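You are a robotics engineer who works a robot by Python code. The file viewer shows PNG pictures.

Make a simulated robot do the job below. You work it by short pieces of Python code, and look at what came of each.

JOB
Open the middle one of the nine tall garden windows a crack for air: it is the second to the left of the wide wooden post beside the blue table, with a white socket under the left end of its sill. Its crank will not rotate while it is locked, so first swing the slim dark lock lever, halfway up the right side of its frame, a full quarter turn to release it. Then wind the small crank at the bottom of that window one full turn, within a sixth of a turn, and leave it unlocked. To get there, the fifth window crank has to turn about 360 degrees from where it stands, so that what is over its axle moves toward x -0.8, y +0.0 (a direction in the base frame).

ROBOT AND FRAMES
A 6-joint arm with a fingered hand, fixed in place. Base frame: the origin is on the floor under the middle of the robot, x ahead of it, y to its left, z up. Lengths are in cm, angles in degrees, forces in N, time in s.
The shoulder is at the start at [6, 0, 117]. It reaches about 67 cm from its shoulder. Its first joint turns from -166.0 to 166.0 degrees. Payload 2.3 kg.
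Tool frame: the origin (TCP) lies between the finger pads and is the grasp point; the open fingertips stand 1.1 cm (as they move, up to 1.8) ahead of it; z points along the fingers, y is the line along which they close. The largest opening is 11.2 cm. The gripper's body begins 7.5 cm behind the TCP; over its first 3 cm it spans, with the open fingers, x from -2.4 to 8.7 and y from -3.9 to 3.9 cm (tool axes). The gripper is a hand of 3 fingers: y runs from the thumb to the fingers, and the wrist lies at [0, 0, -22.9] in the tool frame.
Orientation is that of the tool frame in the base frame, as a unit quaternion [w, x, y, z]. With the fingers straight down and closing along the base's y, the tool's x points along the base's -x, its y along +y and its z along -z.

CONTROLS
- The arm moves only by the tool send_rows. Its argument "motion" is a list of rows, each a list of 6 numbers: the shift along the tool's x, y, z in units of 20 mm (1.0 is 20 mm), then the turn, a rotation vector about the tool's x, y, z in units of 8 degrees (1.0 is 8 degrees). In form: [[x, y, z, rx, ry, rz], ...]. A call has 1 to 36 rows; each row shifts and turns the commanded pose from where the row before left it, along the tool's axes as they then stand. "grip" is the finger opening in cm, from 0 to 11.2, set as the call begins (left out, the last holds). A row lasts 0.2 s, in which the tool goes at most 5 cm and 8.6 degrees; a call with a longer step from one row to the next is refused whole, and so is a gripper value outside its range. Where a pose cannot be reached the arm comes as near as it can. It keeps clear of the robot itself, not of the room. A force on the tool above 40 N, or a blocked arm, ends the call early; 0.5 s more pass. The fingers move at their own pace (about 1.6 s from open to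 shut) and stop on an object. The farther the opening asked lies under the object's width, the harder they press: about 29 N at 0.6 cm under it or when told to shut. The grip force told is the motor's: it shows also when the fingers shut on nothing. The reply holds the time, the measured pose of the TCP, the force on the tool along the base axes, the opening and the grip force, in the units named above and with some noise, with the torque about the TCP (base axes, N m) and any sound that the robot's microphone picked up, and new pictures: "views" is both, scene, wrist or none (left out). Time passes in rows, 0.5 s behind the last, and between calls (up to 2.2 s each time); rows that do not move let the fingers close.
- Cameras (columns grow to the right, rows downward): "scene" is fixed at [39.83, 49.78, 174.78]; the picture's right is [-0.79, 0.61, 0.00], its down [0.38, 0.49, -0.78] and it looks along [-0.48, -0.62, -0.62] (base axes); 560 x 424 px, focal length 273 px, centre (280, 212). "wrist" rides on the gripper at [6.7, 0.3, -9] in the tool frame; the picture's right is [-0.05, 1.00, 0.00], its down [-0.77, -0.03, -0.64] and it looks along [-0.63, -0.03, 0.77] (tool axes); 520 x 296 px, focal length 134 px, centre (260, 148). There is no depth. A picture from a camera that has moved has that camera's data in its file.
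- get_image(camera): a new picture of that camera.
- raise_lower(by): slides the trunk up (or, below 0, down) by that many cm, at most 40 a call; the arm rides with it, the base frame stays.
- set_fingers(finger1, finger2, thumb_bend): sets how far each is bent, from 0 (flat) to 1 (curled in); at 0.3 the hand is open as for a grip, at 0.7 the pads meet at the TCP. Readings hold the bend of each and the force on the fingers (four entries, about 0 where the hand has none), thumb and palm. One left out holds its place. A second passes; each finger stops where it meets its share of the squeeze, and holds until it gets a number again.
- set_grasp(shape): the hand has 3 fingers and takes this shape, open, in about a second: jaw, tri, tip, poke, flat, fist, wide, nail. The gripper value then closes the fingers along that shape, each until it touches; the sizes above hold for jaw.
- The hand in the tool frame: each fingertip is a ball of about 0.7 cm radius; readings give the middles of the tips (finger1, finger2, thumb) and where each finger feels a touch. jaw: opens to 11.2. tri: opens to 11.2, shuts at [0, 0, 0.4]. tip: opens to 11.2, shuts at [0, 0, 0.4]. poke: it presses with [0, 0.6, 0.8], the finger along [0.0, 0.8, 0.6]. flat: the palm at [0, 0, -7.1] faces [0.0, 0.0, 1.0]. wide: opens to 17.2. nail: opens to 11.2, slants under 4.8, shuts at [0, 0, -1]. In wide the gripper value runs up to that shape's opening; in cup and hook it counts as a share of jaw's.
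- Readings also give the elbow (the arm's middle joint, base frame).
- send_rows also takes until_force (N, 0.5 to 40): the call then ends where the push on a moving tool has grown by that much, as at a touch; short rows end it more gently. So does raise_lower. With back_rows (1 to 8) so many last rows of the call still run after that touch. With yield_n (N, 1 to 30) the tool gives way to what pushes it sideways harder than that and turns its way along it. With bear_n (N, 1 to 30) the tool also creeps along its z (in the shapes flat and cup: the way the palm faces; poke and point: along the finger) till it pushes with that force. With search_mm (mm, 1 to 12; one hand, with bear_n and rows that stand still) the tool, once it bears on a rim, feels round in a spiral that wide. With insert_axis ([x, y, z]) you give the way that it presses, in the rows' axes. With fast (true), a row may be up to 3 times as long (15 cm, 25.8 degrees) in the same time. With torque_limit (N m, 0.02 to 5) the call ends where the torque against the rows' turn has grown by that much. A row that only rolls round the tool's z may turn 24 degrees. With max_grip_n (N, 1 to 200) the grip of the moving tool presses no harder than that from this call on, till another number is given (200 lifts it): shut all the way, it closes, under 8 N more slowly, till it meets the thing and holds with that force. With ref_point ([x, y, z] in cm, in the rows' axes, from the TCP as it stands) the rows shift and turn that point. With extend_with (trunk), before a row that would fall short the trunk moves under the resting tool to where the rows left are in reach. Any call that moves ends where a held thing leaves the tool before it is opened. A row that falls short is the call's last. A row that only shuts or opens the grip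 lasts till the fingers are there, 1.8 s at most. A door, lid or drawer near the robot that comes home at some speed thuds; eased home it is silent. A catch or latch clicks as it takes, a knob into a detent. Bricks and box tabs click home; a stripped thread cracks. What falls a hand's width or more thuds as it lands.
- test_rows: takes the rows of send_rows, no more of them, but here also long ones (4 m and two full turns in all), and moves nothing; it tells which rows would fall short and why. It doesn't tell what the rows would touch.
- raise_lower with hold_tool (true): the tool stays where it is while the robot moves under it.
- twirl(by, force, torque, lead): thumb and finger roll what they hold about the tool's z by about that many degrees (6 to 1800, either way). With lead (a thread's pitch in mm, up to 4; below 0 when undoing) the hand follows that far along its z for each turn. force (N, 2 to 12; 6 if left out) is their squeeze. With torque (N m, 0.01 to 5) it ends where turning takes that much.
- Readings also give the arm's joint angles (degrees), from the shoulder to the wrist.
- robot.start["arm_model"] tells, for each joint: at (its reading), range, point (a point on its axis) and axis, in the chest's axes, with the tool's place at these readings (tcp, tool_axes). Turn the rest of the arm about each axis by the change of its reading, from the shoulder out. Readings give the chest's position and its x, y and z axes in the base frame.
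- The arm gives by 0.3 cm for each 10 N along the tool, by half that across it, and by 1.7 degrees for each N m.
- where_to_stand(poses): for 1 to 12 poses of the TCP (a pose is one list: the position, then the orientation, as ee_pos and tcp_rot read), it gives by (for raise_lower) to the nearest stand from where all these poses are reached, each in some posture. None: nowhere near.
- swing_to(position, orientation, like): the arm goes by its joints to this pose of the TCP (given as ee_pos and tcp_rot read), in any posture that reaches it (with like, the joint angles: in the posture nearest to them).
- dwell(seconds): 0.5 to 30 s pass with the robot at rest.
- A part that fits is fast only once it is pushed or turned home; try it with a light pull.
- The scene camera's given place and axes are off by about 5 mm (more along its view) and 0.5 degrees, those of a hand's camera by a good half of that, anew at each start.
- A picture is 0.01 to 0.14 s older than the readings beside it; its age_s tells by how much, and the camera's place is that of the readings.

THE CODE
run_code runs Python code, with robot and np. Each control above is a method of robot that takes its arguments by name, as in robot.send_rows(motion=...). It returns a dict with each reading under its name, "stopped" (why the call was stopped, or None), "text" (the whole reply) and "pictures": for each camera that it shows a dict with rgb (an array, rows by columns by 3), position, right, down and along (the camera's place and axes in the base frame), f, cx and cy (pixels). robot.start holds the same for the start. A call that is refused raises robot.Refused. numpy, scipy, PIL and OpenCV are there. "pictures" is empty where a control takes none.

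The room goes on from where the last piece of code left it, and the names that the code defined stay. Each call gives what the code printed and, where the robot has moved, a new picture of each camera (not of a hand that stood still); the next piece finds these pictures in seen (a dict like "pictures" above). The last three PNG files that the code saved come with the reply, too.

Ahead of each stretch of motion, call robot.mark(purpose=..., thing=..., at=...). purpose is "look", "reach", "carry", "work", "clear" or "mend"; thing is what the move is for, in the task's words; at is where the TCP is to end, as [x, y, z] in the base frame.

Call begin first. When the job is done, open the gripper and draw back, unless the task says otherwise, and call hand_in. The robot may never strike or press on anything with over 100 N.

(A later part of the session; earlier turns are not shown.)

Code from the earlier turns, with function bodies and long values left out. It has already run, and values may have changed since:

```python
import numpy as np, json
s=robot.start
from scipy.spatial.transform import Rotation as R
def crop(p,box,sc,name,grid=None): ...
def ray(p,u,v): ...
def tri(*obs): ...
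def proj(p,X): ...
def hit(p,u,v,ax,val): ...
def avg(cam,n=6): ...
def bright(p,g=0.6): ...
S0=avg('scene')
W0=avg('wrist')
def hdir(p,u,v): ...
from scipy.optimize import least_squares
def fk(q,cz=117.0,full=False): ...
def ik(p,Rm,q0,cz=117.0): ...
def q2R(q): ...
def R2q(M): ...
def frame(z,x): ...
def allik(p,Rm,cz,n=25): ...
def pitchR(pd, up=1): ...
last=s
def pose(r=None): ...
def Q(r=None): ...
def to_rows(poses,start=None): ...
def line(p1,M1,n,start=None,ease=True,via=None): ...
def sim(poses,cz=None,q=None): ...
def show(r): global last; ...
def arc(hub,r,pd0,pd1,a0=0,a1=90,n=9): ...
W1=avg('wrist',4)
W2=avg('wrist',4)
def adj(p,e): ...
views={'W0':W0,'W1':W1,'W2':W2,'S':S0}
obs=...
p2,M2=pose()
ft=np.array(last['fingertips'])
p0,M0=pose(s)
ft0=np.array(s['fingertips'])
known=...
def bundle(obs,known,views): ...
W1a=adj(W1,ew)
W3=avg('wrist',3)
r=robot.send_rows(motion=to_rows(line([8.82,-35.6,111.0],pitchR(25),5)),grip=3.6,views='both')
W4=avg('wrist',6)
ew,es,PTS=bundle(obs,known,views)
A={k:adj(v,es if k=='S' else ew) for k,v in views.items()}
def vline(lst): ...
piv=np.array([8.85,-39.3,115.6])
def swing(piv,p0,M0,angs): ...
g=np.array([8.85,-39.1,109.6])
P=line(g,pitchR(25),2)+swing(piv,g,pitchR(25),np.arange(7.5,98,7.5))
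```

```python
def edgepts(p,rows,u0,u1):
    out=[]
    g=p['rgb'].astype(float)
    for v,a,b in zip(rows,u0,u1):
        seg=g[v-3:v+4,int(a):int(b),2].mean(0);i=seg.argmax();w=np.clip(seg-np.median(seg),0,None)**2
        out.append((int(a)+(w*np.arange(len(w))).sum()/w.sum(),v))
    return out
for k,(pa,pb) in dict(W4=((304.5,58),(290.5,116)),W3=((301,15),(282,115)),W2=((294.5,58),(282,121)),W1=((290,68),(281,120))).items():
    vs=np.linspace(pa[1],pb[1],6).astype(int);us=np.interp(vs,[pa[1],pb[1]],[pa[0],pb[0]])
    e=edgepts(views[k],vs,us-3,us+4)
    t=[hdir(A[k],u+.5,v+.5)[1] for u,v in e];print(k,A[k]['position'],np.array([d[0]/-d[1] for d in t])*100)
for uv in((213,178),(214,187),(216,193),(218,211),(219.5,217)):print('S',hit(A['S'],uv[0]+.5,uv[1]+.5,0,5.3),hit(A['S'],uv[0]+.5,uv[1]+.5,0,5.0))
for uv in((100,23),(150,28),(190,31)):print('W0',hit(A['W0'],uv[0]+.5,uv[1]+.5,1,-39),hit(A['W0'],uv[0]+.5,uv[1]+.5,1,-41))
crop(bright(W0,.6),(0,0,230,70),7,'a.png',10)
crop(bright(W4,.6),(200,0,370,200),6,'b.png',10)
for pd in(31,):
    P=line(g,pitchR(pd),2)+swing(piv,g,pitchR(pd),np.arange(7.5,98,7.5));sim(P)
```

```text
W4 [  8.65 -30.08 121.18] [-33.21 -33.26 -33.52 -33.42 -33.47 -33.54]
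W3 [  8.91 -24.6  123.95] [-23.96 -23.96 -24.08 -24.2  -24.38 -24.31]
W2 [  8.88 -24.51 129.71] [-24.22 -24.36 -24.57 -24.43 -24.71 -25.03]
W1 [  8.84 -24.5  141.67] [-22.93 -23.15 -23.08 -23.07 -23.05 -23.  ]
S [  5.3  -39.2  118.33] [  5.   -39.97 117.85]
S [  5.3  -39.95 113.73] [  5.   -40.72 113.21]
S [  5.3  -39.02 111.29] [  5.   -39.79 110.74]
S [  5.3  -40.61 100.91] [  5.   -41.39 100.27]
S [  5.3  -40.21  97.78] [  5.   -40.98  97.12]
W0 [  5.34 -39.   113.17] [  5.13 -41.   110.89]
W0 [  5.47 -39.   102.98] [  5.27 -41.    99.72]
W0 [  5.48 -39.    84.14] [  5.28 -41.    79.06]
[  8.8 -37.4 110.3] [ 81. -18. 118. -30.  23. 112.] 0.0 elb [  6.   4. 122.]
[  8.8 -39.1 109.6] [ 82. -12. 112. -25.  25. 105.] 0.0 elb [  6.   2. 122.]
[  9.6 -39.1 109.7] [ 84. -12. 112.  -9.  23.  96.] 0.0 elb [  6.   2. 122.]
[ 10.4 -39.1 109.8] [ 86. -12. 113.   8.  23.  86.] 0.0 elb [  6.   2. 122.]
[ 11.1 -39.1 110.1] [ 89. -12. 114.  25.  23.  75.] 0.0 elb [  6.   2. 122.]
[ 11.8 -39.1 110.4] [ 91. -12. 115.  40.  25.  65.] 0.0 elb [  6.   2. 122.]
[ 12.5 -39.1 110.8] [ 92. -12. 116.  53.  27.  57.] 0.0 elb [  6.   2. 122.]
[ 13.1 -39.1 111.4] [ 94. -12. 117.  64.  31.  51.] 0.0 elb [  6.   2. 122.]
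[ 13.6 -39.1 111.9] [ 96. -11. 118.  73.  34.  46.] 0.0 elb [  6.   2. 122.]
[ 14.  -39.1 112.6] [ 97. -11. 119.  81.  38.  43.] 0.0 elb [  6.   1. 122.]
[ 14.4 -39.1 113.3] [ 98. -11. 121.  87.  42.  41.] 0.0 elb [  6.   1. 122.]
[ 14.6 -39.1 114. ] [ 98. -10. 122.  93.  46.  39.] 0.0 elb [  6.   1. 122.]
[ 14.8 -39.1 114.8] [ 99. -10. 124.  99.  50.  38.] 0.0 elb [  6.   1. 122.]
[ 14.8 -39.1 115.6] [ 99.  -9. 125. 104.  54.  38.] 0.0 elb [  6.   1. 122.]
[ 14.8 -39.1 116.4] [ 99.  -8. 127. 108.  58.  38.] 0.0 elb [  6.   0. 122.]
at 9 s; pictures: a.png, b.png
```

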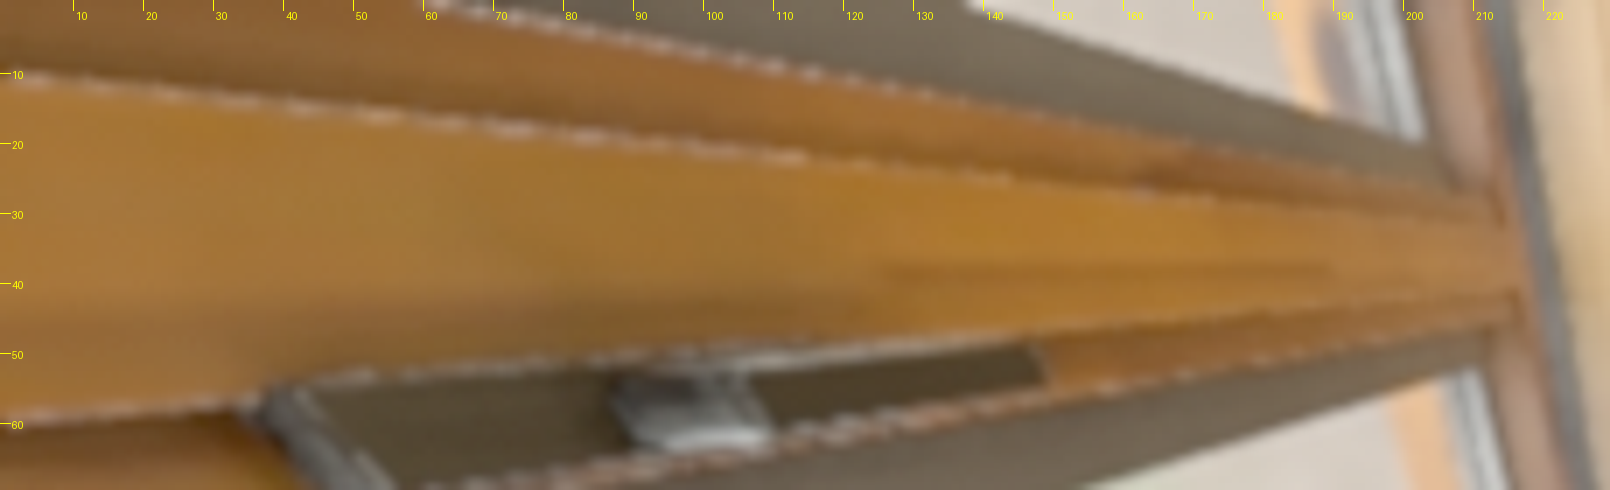

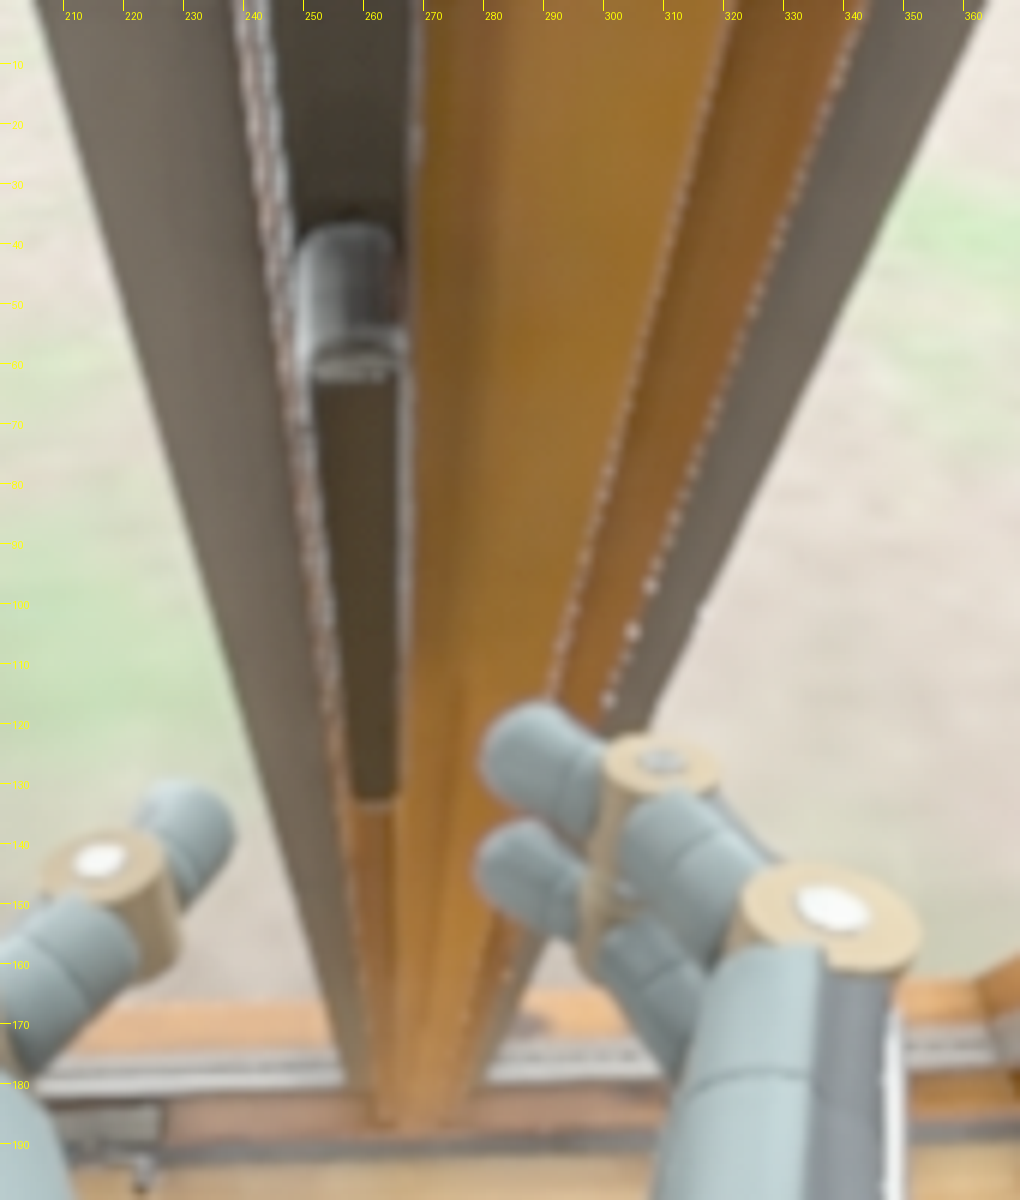

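```python
g=np.array([8.78,-38.9,109.8]);Mg=pitchR(29)
robot.mark(purpose='reach',thing='lock lever of the middle window',at=g.tolist())
r=robot.send_rows(motion=to_rows(line(g,Mg,6)),grip=3.0,until_force=4,views='wrist');show(r)
W5=r['pictures']['wrist']
if r['stopped'] is None:
    r=robot.send_rows(motion=[[0]*6]*4,grip=0,max_grip_n=16,views='both');show(r)
    print(r['text'])
    crop(bright(r['pictures']['wrist'],.6),(190,30,340,190),6,'a.png',10)
```

```text
{'stopped': None, 'clock': 11.2, 'ee_pos': [8.87, -38.86, 109.81], 'tcp_rot': [0.358, 0.61, -0.608, 0.36], 'wrist_force': [-0.3, -0.2, -0.6], 'ft_torque': [0.04, -0.03, -0.01], 'opening': 3.03, 'finger_force': 0.0, 'joint angles': [81.5, -12.6, 0.0, 114.3, -28.4, 22.0, 110.2], 'chest position': [-0.01, 0.2, 99.22]}
{'stopped': None, 'clock': 13.8, 'ee_pos': [8.75, -39.01, 109.82], 'tcp_rot': [0.358, 0.61, -0.608, 0.36], 'wrist_force': [0.3, -1.4, 0.4], 'ft_torque': [-0.02, 0.01, 0.0], 'opening': 1.0, 'finger_force': 16.5, 'joint angles': [81.4, -12.6, 0.0, 114.3, -28.7, 21.9, 110.5], 'chest position': [-0.08, 0.04, 99.3]}
>> touch: [[0.95, 0.85, 0.36], [-0.98, 0.81, 0.47], [0.03, -0.39, 0.27]]
clock: 13.8
ee_pos: [8.75, -39.01, 109.82]
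tcp_rot: [0.358, 0.61, -0.608, 0.36]
wrist_force: [0.3, -1.4, 0.4]
mean force: [-0.12, -0.24, 0.25]
ft_torque: [-0.02, 0.01, 0.0]
opening: 1.0
finger_force: 16.5
shape: jaw
bend: [0.66, 0.66, 0.68]
finger forces: [6.8, 6.5, 0.0, 0.0, 13.3, 0.0]
fingertips: [[0.93, 1.17, 0.41], [-0.99, 1.18, 0.48], [-0.05, -0.87, 0.34]]
touch: [[0.95, 0.85, 0.36], [-0.98, 0.81, 0.47], [0.03, -0.39, 0.27]]
joint angles: [81.4, -12.6, 0.0, 114.3, -28.7, 21.9, 110.5]
elbow: [5.8, 2.17, 121.89]
joints allow a turn about the tool's z of: [60.0, -280.0]
trunk travel left (down, up): [-34.5, 24.5]
chest position: [-0.08, 0.04, 99.3]
chest axes: [[1.0, 0.0, 0.0011], [0.0, 1.0, -0.0003], [-0.0011, 0.0003, 1.0]]
at 14 s; pictures: scene, wrist, a.png
```

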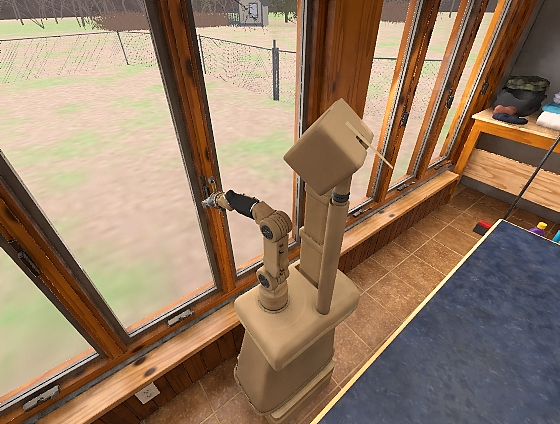

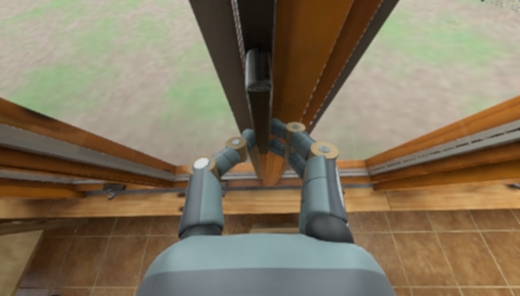

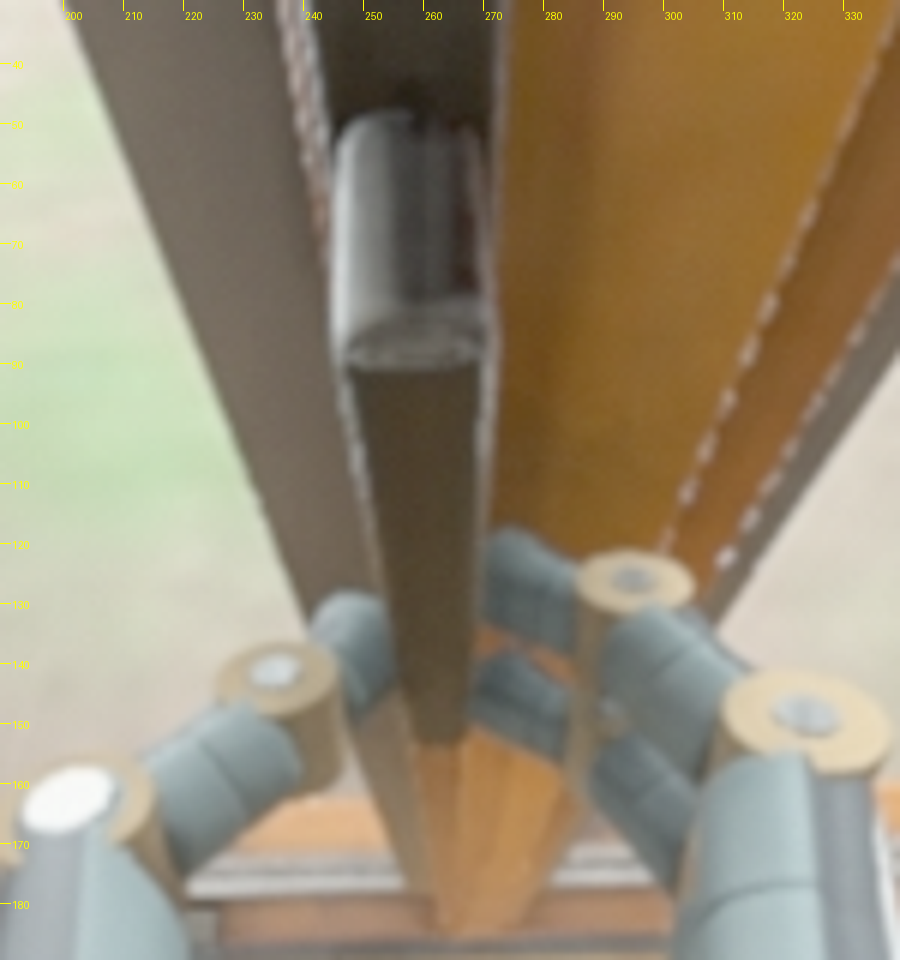

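```python
W6=r['pictures']['wrist'];views['W6']=W6
obs['tip']['W6']=(262.5,153.5);obs['hubB']['W6']=(257,47.5);obs['bladeTop']['W6']=(259,90.5);obs['bossF']={'W3':(261.5,49),'W4':(259,55.5),'W6':(258.5,80)}
ew,es,PTS=bundle(obs,known,views)
piv=np.array([8.7,-39.0,PTS['hubB'][2]-0.6]);print(piv)
pg,Mg=pose()
robot.mark(purpose='work',thing='lock lever of the middle window',at=swing(piv,pg,Mg,[90])[0][0].round(1).tolist())
r=robot.send_rows(motion=to_rows(swing(piv,pg,Mg,[2,5,9,14,19,24,30])),until_force=10,views='both');show(r)
print(r['finger forces'],r['fingertips'])
```

```text
ew [-0.02  0.11 -0.22  0.    0.01 -0.31] es [-0.16  0.29 -0.09 -0.28 -0.7   0.11] rms 0.8669103484449756
tip [  8.78 -38.55 107.42] [0.07 0.18 0.32]
hubB [  8.81 -40.85 116.21] [0.07 0.31 0.22]
plateF [  8.76 -41.26 119.92] [0.08 0.35 0.26]
plateB [  8.88 -42.83 119.66] [0.1  0.37 0.26]
knob [ 29.93 -37.2   49.82] [0.35 0.47 1.18]
hR [ 30.25 -44.59  44.31] [0.38 0.57 1.36]
hL [ 41.6  -44.33  45.09] [0.47 0.57 1.3 ]
bladeTop [  8.76 -38.58 115.84] [0.06 0.24 0.24]
bossF [  8.76 -39.   116.03] [0.07 0.24 0.21]
[  8.7  -39.   115.61]
{'stopped': "stopped in row 4: the force on the tool changed by as much as was asked; the commanded pose now lies on the row's line, as far along as the tool got", 'clock': 15.1, 'ee_pos': [9.01, -39.01, 110.05], 'tcp_rot': [-0.332, -0.592, 0.625, -0.386], 'wrist_force': [-6.0, 0.5, 0.7], 'ft_torque': [-0.01, 0.07, -0.04], 'opening': 1.01, 'finger_force': 15.1, 'joint angles': [82.8, -12.8, 0.0, 114.4, -18.6, 20.6, 105.5], 'chest position': [-0.22, -0.02, 99.25]}
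>> touch: [[0.94, 0.86, 0.46], [-1.0, 1.14, 0.39], [-0.05, -0.18, 0.23]]
[8.2, 10.0, 0.0, 0.0, 11.5, 0.0] [[1.0, 1.27, 0.37], [-1.02, 1.43, 0.4], [-0.05, -0.7, 0.18]]
at 15 s; pictures: scene, wrist
```

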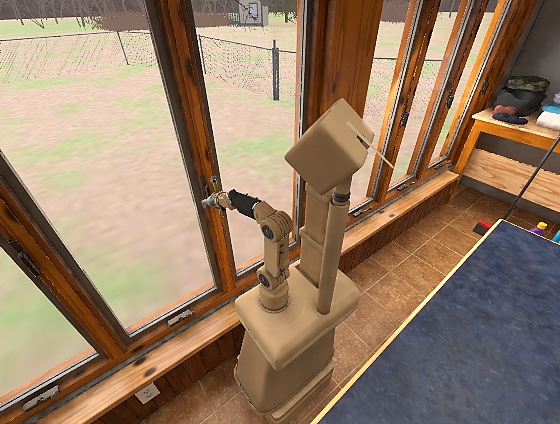

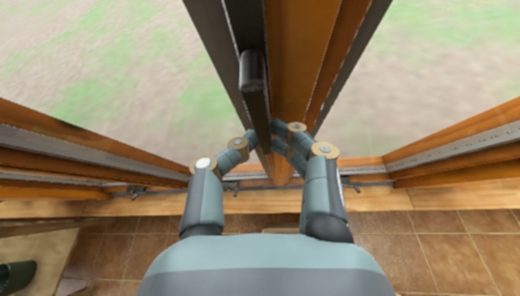

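```python
W7=avg('wrist',3);crop(bright(W7,.6),(190,0,340,190),6,'a.png',10)
W7a=adj(W7,ew)
for n in('tip','bladeTop','hubB'): print(n,proj(W7a,PTS[n])-.5)
print(r['text'])
```

```text
tip [265.3 152.5]
bladeTop [249.39  90.  ]
hubB [247.34  48.14]
clock: 15.1
ee_pos: [9.01, -39.01, 110.05]
tcp_rot: [-0.332, -0.592, 0.625, -0.386]
wrist_force: [-6.0, 0.5, 0.7]
ft_torque: [-0.01, 0.07, -0.04]
opening: 1.01
finger_force: 15.1
shape: jaw
bend: [0.66, 0.65, 0.69]
finger forces: [8.2, 10.0, 0.0, 0.0, 11.5, 0.0]
fingertips: [[1.0, 1.27, 0.37], [-1.02, 1.43, 0.4], [-0.05, -0.7, 0.18]]
touch: [[0.94, 0.86, 0.46], [-1.0, 1.14, 0.39], [-0.05, -0.18, 0.23]]
joint angles: [82.8, -12.8, 0.0, 114.4, -18.6, 20.6, 105.5]
elbow: [5.71, 2.14, 122.36]
joints allow a turn about the tool's z of: [70.0, -280.0]
trunk travel left (down, up): [-34.8, 24.2]
chest position: [-0.22, -0.02, 99.25]
chest axes: [[1.0, 0.0, 0.003], [0.0, 1.0, -0.0007], [-0.003, 0.0007, 1.0]]
stopped in row 4: the force on the tool changed by as much as was asked; the commanded pose now lies on the row's line, as far along as the tool got
at 15 s; pictures: a.png
```

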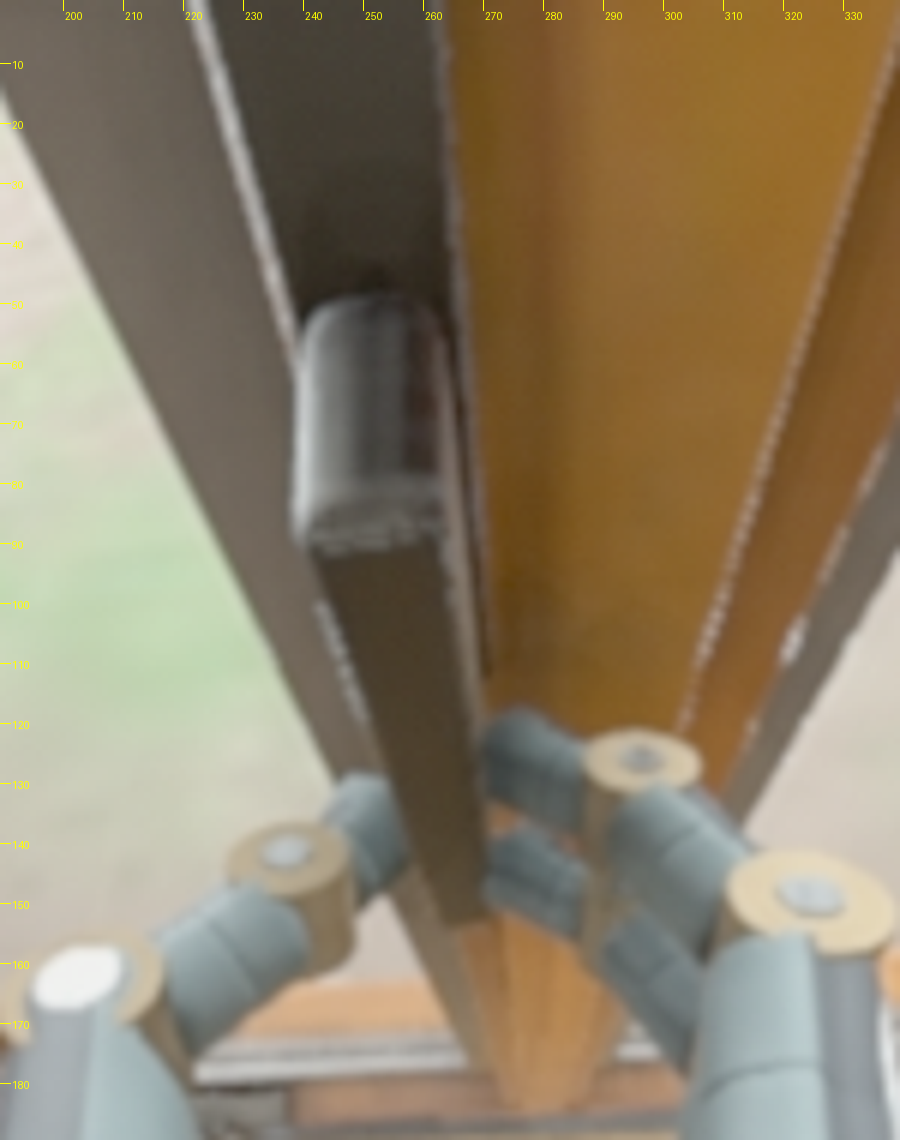

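```python
piv=np.array([8.75,-39.0,115.6])
P=swing(piv,pg,Mg,-np.r_[0,np.arange(7.5,98,7.5)]);sim(P);print(robot.test_rows(motion=to_rows(P))['text'])
```

```text
[  8.8 -39.  109.8] [ 82. -13. 115. -26.  22. 108.] 0.0 elb [  6.   2. 122.]
[  8.  -39.  109.9] [ 80. -13. 114. -41.  24. 115.] 0.0 elb [  6.   2. 122.]
[  7.3 -39.  110. ] [ 78. -12. 115. -53.  28. 119.] 0.0 elb [  6.   2. 122.]
[  6.5 -39.  110.3] [ 76. -12. 115. -64.  32. 121.] 0.0 elb [  6.   2. 122.]
[  5.9 -39.  110.6] [ 75. -12. 115. -73.  36. 122.] 0.0 elb [  6.   1. 122.]
[  5.2 -39.  111. ] [ 73. -11. 116. -81.  40. 121.] 0.0 elb [  6.   1. 122.]
[  4.7 -39.  111.5] [ 72. -11. 116. -89.  44. 120.] 0.0 elb [  6.   1. 122.]
[  4.2 -39.  112.1] [ 70. -10. 117. -96.  48. 118.] 0.0 elb [  6.   1. 122.]
[  3.7 -39.  112.7] [  69.   -9.  118. -102.   52.  116.] 0.0 elb [  6.   1. 122.]
[  3.4 -39.  113.4] [  68.   -9.  119. -109.   56.  113.] 0.0 elb [  6.   0. 122.]
[  3.2 -39.  114.1] [  68.   -8.  120. -115.   59.  110.] 0.0 elb [  6.   0. 122.]
[  3.  -39.  114.8] [  67.   -8.  122. -121.   62.  107.] 0.0 elb [  6.  -0. 122.]
[  3.  -39.  115.6] [  67.   -7.  123. -127.   66.  104.] 0.0 elb [  6.  -0. 122.]
[  3.  -39.  116.4] [  67.   -6.  125. -133.   69.  101.] 0.0 elb [  6.  -0. 122.]
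every row is in reach
fingertips at the last pose, as now bent (base frame): [[4.1, -39.7, 117.3], [2.4, -38.8, 117.7], [3.1, -39.1, 115.4]]
at 15 s; pictures: scene, wrist
```

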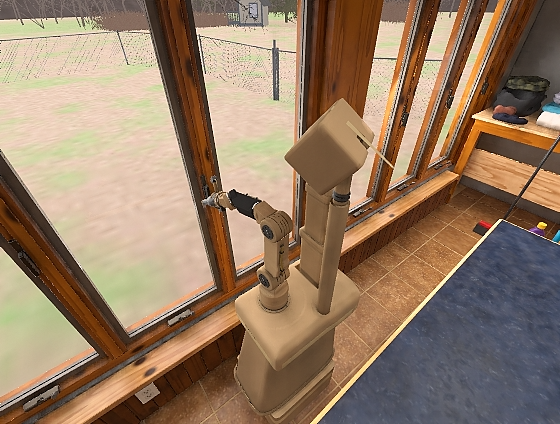

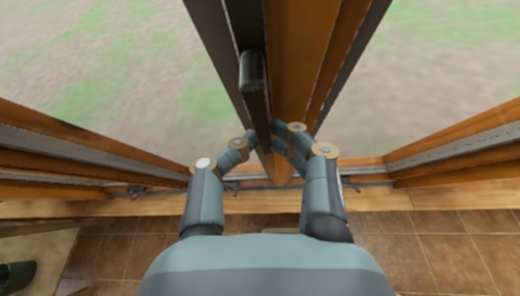

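```python
pn,Mn=pose();rv=np.degrees(R.from_matrix(Mn@Mg.T).as_rotvec());print(rv)
a0=-rv[1]+0.2;st=swing(piv,pg,Mg,[a0])[0]
robot.mark(purpose='work',thing='lock lever of the middle window',at=swing(piv,pg,Mg,[-90])[0][0].round(1).tolist())
P=swing(piv,pg,Mg,[2,-2,-6,-11,-17,-23,-30])
r=robot.send_rows(motion=to_rows(P,st),until_force=15,views='both');show(r)
print(r['finger forces'],r['fingertips'],P[-1][0],R2q(P[-1][1]))
```

```text
[-0.03 -5.07 -0.3 ]
{'stopped': "stopped in row 6: the force on the tool changed by as much as was asked; the commanded pose now lies on the row's line, as far along as the tool got", 'clock': 16.8, 'ee_pos': [8.42, -38.86, 110.18], 'tcp_rot': [0.415, 0.642, -0.57, 0.302], 'wrist_force': [9.0, 1.6, -0.3], 'ft_torque': [0.01, -0.11, 0.03], 'opening': 0.99, 'finger_force': 16.0, 'joint angles': [77.5, -12.3, 0.0, 113.9, -49.0, 27.3, 119.1], 'chest position': [0.16, 0.08, 99.32]}
>> touch: [[1.02, 0.65, 0.35], [-0.88, 0.27, 0.16], [-0.07, -0.84, 0.48]]
[6.2, 4.8, 0.1, 0.0, 19.3, 0.0] [[1.01, 0.97, 0.34], [-1.06, 0.69, 0.19], [0.02, -1.32, 0.39]] [  5.86 -39.01 110.59] [0.5032822138550005, 0.6825507112532543, -0.4947424572377996, 0.1898985012873726]
at 17 s; pictures: scene, wrist
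```

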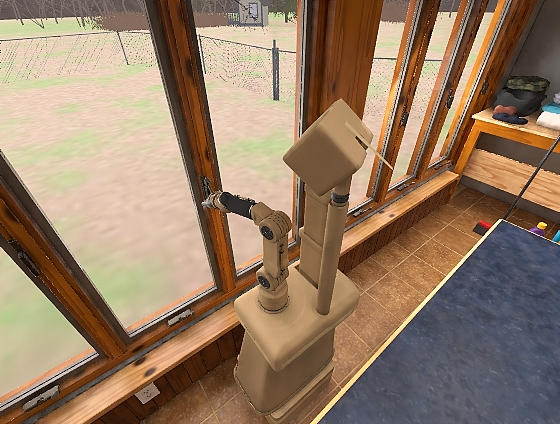

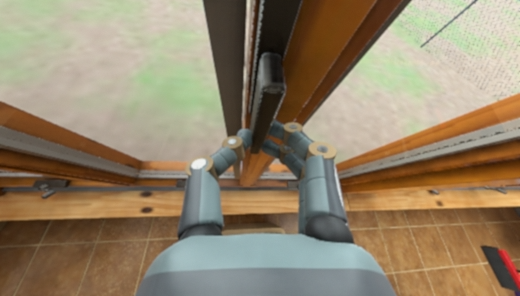

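```python
W8=avg('wrist',3);crop(bright(W8,.6),(190,0,340,190),6,'a.png',10)
W8a=adj(W8,ew)
for n in('tip','bladeTop','hubB'): print(n,proj(W8a,PTS[n])-.5)
pn,Mn=pose();rv=np.degrees(R.from_matrix(Mn@Mg.T).as_rotvec());print(rv)
```

```text
tip [253.13 152.4 ]
bladeTop [272.08  92.7 ]
hubB [271.11  52.65]
[-0.2  10.92  0.16]
at 17 s; pictures: a.png
```

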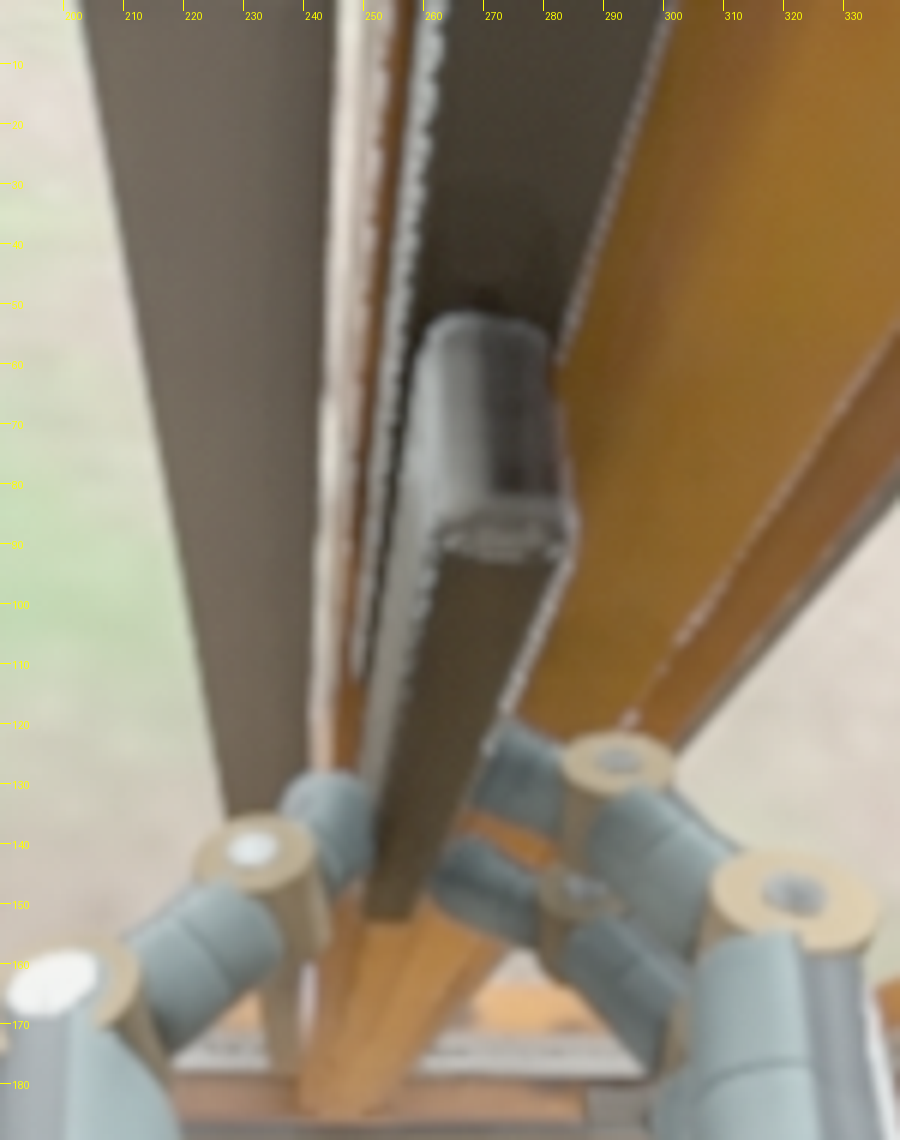

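```python
st=swing(piv,pg,Mg,[-11.4])[0]
robot.mark(purpose='work',thing='lock lever of the middle window',at=[8.75,-34,116.5])
r=robot.send_rows(motion=to_rows(swing(piv,pg,Mg,[-5,0]),st));show(r)
pivx=np.array([8.75,-40.2,115.6])
def outarc(pv,p0,M0,angs,k):
    return [(pv+R.from_rotvec([np.radians(a),0,0]).apply(p0-pv),R.from_rotvec([np.radians(a*k),0,0]).as_matrix()@M0) for a in angs]
pg2,Mg2=pose()
P=outarc(pivx,pg2,Mg2,[2,5,9,14,19,25],0.36)
r=robot.send_rows(motion=to_rows(P),until_force=10,views='both');show(r)
print(r['finger forces'],r['fingertips'],P[-1][0])
W9=r['pictures']['wrist'];crop(bright(W9,.6),(190,0,340,190),6,'a.png',10)
W9a=adj(W9,ew)
for n in('tip','bladeTop','hubB'): print(n,proj(W9a,PTS[n])-.5)
```

```text
{'stopped': None, 'clock': 17.7, 'ee_pos': [8.71, -38.92, 110.11], 'tcp_rot': [-0.356, -0.608, 0.609, -0.364], 'wrist_force': [-10.2, 2.6, 0.3], 'ft_torque': [0.03, 0.1, -0.05], 'opening': 0.96, 'finger_force': 16.3, 'joint angles': [80.8, -12.8, 0.0, 113.9, -29.2, 22.5, 111.3], 'chest position': [-0.33, 0.15, 99.25]}
>> touch: [[1.04, 0.86, 0.41], [-1.0, 0.82, 0.36], [-0.03, -0.41, 0.22]]
{'stopped': None, 'clock': 19.6, 'ee_pos': [8.82, -36.75, 110.99], 'tcp_rot': [0.306, 0.638, -0.634, 0.313], 'wrist_force': [-7.0, -1.8, -2.4], 'ft_torque': [0.11, 0.05, -0.02], 'opening': 0.82, 'finger_force': 16.1, 'joint angles': [81.2, -12.7, 0.0, 103.2, -21.8, 44.3, 91.9], 'chest position': [-0.29, -0.12, 99.32]}
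>> touch: [[1.01, 0.84, 0.4], [-1.02, 0.77, 0.32], [0.02, -0.34, 0.31]]
[7.0, 11.1, 0.1, 0.0, 10.3, 0.0] [[0.99, 1.19, 0.45], [-0.95, 1.19, 0.27], [0.09, -0.92, 0.22]] [  8.71 -36.72 111.17]
tip [262.19 134.62]
bladeTop [258.89  85.58]
hubB [257.26  44.94]
at 20 s; pictures: scene, wrist, a.png
```

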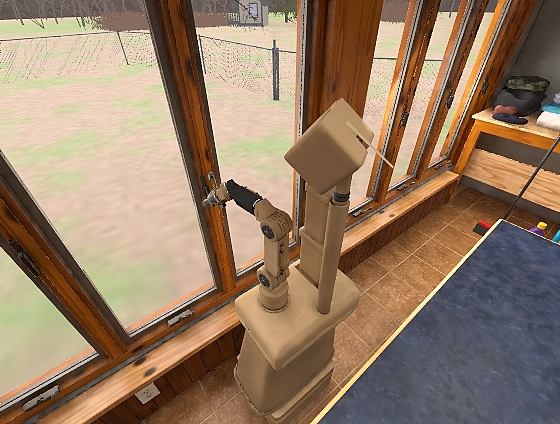

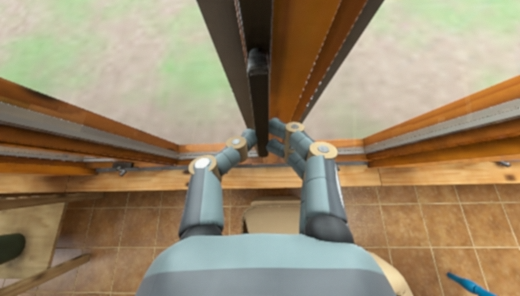

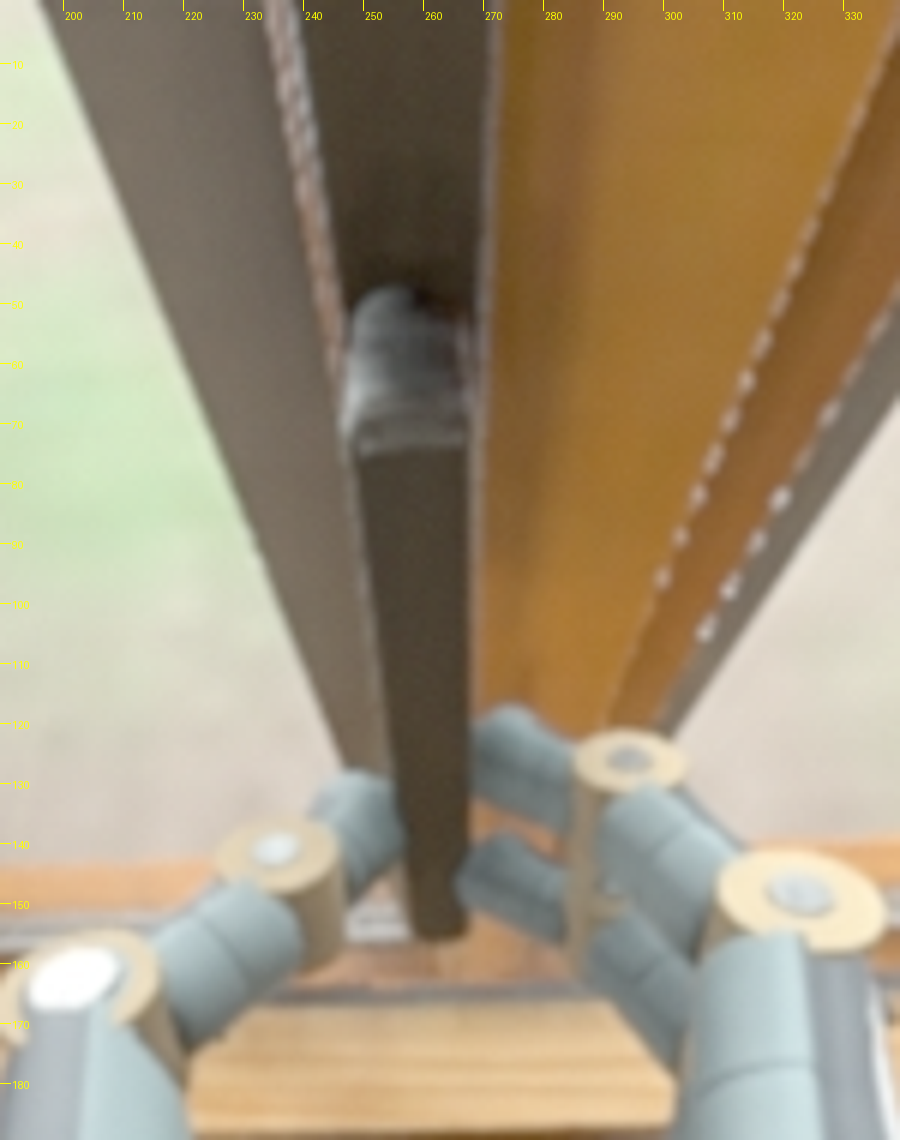

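```python
def rotx(X,pv,a): return pv+R.from_rotvec([np.radians(a),0,0]).apply(np.array(X)-pv)
def fitpiv(lst,z0=115.6,y0=-40.2):
    def f(x):
        pv=np.array([8.78,x[0],x[1]]);res=[(x[1]-z0)/.3,(x[0]-y0)/1.5]
        for (W,o),a in zip(lst,x[2:]):
            for n,uv in o.items(): res.append((proj(W,rotx(PTS[n],pv,a))[1]-.5-uv[1])/1.)
        return res
    r=least_squares(f,[y0,z0]+[20+20*i for i in range(len(lst))]);return r.x,r.fun
LV=[(W9a,{'tip':(262.5,156),'bladeTop':(258.5,74.5)})]
x,res=fitpiv(LV);print(x,res)
pv=np.array([8.78,x[0],x[1]])
p,M=pose()
for t in last['fingertips']: print('now, in lever frame',rotx(p+M@np.array(t),pv,-x[2]))
for t in [[0.93, 1.17, 0.41], [-0.99, 1.18, 0.48], [-0.05, -0.87, 0.34]]: print('at start',pg+Mg@np.array(t))
```

```text
[-40.34 115.59  19.83] [-0.02 -0.09  0.01  0.01]
now, in lever frame [  7.64 -39.28 110.84]
now, in lever frame [  7.63 -38.5  109.06]
now, in lever frame [  9.74 -38.75 110.07]
at start [  7.58 -39.82 110.43]
at start [  7.57 -38.96 108.72]
at start [  9.62 -39.28 109.61]
at 20 s; pictures: none, as the robot has not moved
```

```python
ang=x[2];p,M=pose()
ball=rotx([8.75,-39.75,109.9],pv,ang);tg=ball-0.33*M[:,2];print(p,tg)
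robot.mark(purpose='mend',thing='lock lever of the middle window',at=tg.round(1).tolist())
st=(p+[0.4,0,0],M)
r=robot.send_rows(motion=[[0]*6]+to_rows(line(tg,pitchR(36),3,st),st),grip=2.2);show(r)
p,M=pose()
r=robot.send_rows(motion=to_rows([(np.array([8.75,tg[1],tg[2]]),pitchR(36))])+[[0]*6]*2,grip=0,max_grip_n=20,views='wrist');show(r)
print(r['finger forces'],r['fingertips'])
W10=r['pictures']['wrist'];crop(bright(W10,.6),(190,0,340,190),6,'a.png',10)
W10a=adj(W10,ew)
for n in('tip','bladeTop','hubB'): print(n,proj(W10a,rotx(PTS[n],pv,ang))-.5)
```

```text
[  8.82 -36.75 110.99] [  8.75 -37.59 110.64]
{'stopped': None, 'clock': 22.0, 'ee_pos': [8.74, -37.6, 110.74], 'tcp_rot': [-0.321, -0.628, 0.631, -0.324], 'wrist_force': [-0.5, 0.0, 0.1], 'ft_torque': [0.0, -0.03, -0.02], 'opening': 2.07, 'finger_force': 0.0, 'joint angles': [81.8, -12.5, 0.0, 105.6, -21.8, 38.9, 94.9], 'chest position': [-0.05, 0.05, 99.27]}
{'stopped': None, 'clock': 23.0, 'ee_pos': [8.61, -37.55, 110.6], 'tcp_rot': [0.319, 0.631, -0.63, 0.321], 'wrist_force': [0.6, -0.4, -1.0], 'ft_torque': [0.0, 0.02, -0.06], 'opening': 0.55, 'finger_force': 20.2, 'joint angles': [81.7, -12.4, 0.0, 105.5, -22.2, 39.3, 94.8], 'chest position': [-0.05, 0.05, 99.27]}
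>> touch: [[1.08, 0.59, 0.49], [-1.0, 0.64, 0.5], [0.0, -0.53, 0.43]]
[4.3, 3.5, 0.0, 0.0, 8.2, 0.1] [[0.98, 1.11, 0.48], [-0.96, 1.07, 0.49], [0.02, -1.14, 0.44]]
tip [260.23 160.5 ]
bladeTop [253.87  73.06]
hubB [253.14  44.44]
at 23 s; pictures: scene, wrist, a.png
```

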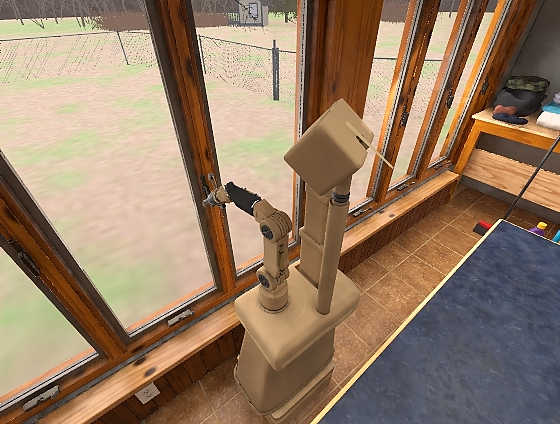

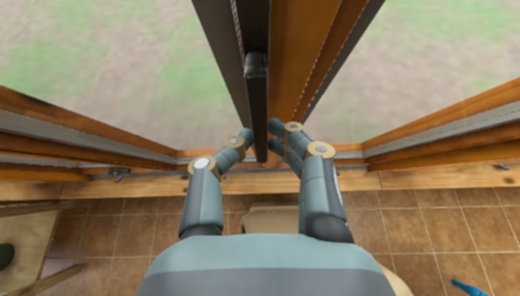

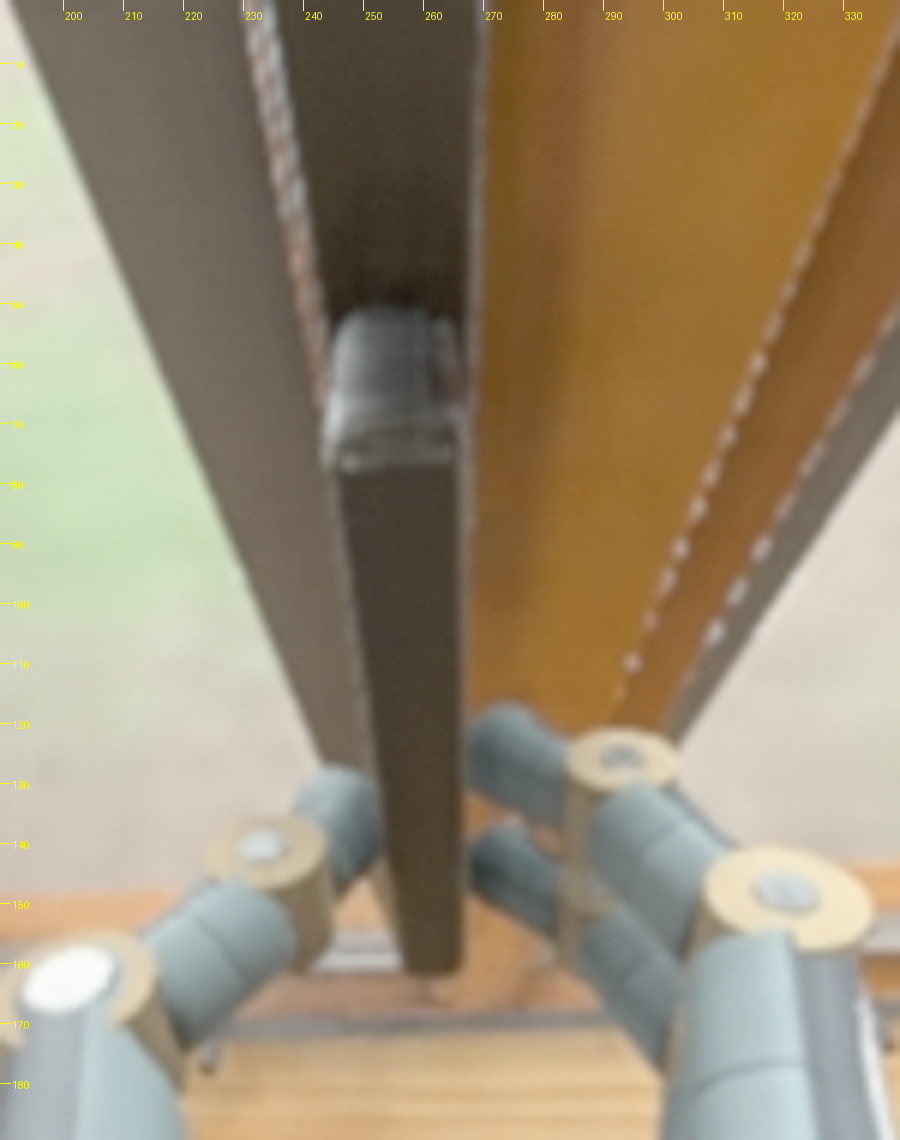

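```python
LV.append((W10a,{'tip':(261,162),'bladeTop':(255,77.5)}))
x,res=fitpiv(LV);print(x,res)
pv=np.array([8.78,x[0],x[1]]);ang=x[3]
pg3,Mg3=pose();pg3[0]=8.68;Mg3=pitchR(36)
robot.mark(purpose='work',thing='lock lever of the middle window',at=outarc(pv,pg3,Mg3,[90-ang],.33)[0][0].round(1).tolist())
P=outarc(pv,pg3,Mg3,[3,8,14,20,26,32,38,44],0.33)
r=robot.send_rows(motion=to_rows(P,(pg3,Mg3)),until_force=13,views='both');show(r)
print(r['finger forces'],r['fingertips'],P[-1][0])
W11=r['pictures']['wrist'];crop(bright(W11,.6),(190,0,340,220),5,'a.png',10)
W11a=adj(W11,ew)
for n in('tip','bladeTop','hubB'): print(n,proj(W11a,rotx(PTS[n],pv,ang+44))-.5)
crop(bright(r['pictures']['scene'],.7),(185,160,255,225),12,'b.png',10)
```

```text
[-39.9  115.54  20.42  20.06] [-0.19  0.2   0.96  2.06 -0.92 -1.93]
{'stopped': None, 'clock': 25.2, 'ee_pos': [8.56, -34.86, 113.46], 'tcp_rot': [-0.24, -0.665, 0.667, -0.236], 'wrist_force': [-2.8, -4.2, -2.3], 'ft_torque': [0.11, 0.04, 0.0], 'opening': 0.6, 'finger_force': 19.6, 'joint angles': [81.5, -4.6, 0.0, 78.3, -28.9, 79.7, 76.4], 'chest position': [-0.21, -0.08, 99.27]}
>> touch: [[0.96, 0.74, 0.53], [-0.92, 0.64, 0.34], [-0.02, -0.5, 0.4]]
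[8.9, 11.2, 0.0, 0.0, 17.8, 0.0] [[0.98, 1.11, 0.48], [-1.03, 1.0, 0.41], [-0.05, -1.03, 0.37]] [  8.68 -34.78 113.62]
tip [261.91 173.89]
bladeTop [257.32  62.24]
hubB [257.22  60.54]
at 25 s; pictures: scene, wrist, a.png, b.png
```

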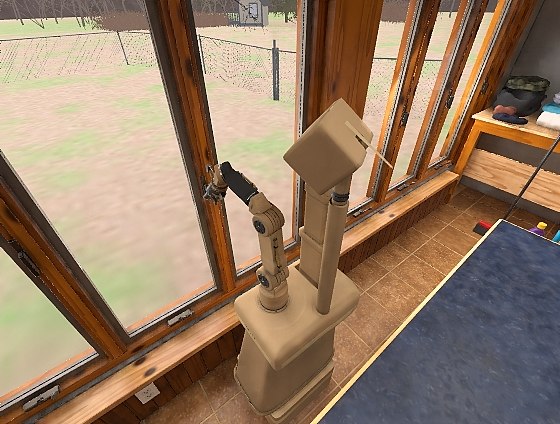

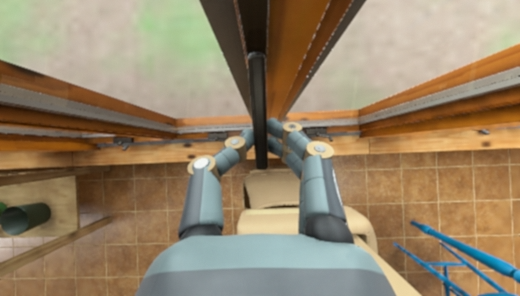

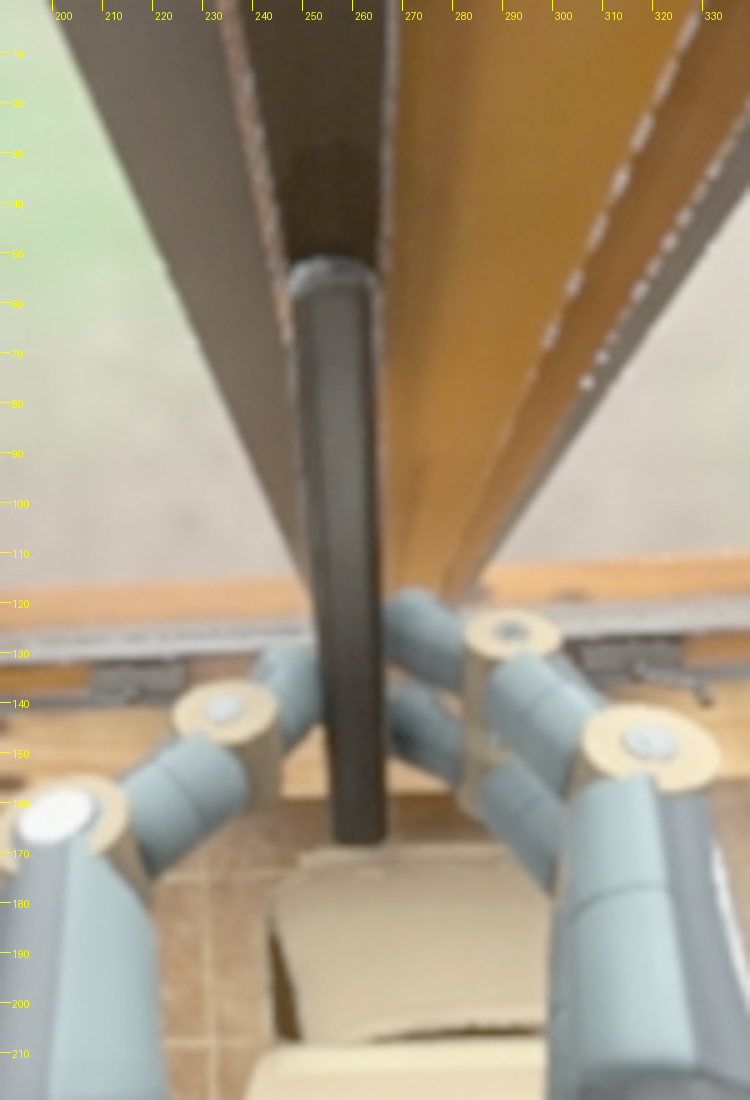

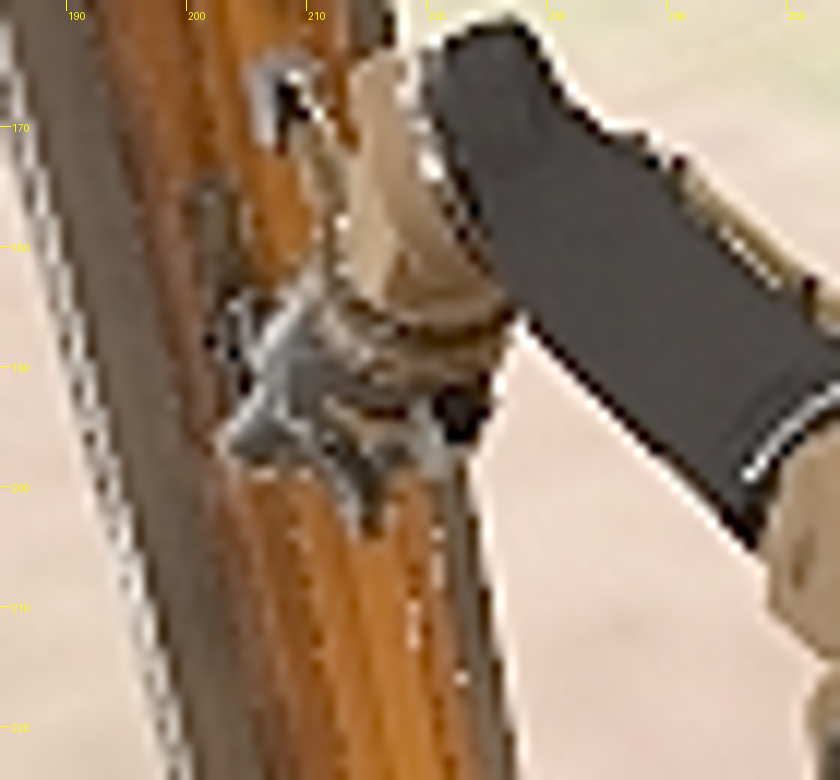

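```python
LV.append((W11a,{'tip':(261.5,168.5),'bladeTop':(256.5,57)}))
x,res=fitpiv(LV);print(x,res)
pv=np.array([8.78,x[0],x[1]]);ang=x[-1]
p,M=pose()
for t in last['fingertips']: print('now, in lever frame',rotx(p+M@np.array(t),pv,-ang))
st=P[-1]
P2=outarc(pv,st[0],st[1],np.linspace(4,104-ang,10),0.24)
sim(P2);print(robot.test_rows(motion=to_rows(P2,st))['text'])
```

```text
[-40.46 115.8   19.59  18.78  57.57] [ 0.68 -0.17  0.27  0.45 -2.16 -3.45  0.87  1.02]
now, in lever frame [  7.45 -39.79 110.85]
now, in lever frame [  7.56 -39.96 108.85]
now, in lever frame [  9.59 -39.81 109.82]
[  8.7 -34.6 114. ] [ 83.  -4.  75. -29.  84.  73.] 0.0 elb [  6.  -1. 122.]
[  8.7 -34.5 114.5] [ 83.  -2.  71. -30.  88.  71.] 0.0 elb [  6.  -2. 122.]
[  8.7 -34.4 115. ] [ 83.  -0.  67. -32.  93.  69.] 0.0 elb [  6.  -3. 122.]
[  8.7 -34.4 115.5] [ 83.   2.  61. -34.  98.  66.] 0.0 elb [  7.  -4. 122.]
[  8.7 -34.4 116. ] [ 83.   5.  55. -36. 104.  63.] 0.0 elb [  7.  -5. 122.]
[  8.7 -34.4 116.5] [ 83.   8.  48. -39. 111.  60.] 0.0 elb [  7.  -6. 122.]
[  8.7 -34.5 117. ] [ 84.  12.  39. -44. 120.  54.] 0.0 elb [  7.  -8. 121.]
[  8.7 -34.6 117.5] [ 84.  21.  22. -55. 136.  43.] 0.0 elb [  7. -11. 120.]
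[  8.7 -34.8 118. ] [ 84.  24.  16. -59. 143.  38.] 0.58 elb [  7. -12. 119.]
[  8.7 -35.  118.4] [ 84.  23.  16. -59. 143.  38.] 1.21 elb [  7. -12. 119.]
would fall short: row 9, 10 (row 9: the arm is stretched; short by 0.4 cm and 1.0 degrees; the last pose is in reach with the trunk moved by 10.0 cm; with extend_with the robot looks for a place from which the rows are in reach)
fingertips at the last pose, as now bent (base frame): [[7.6, -36.1, 118.4], [7.7, -34.3, 117.5], [9.7, -35.2, 118.0]]
at 25 s; pictures: scene, wrist
```

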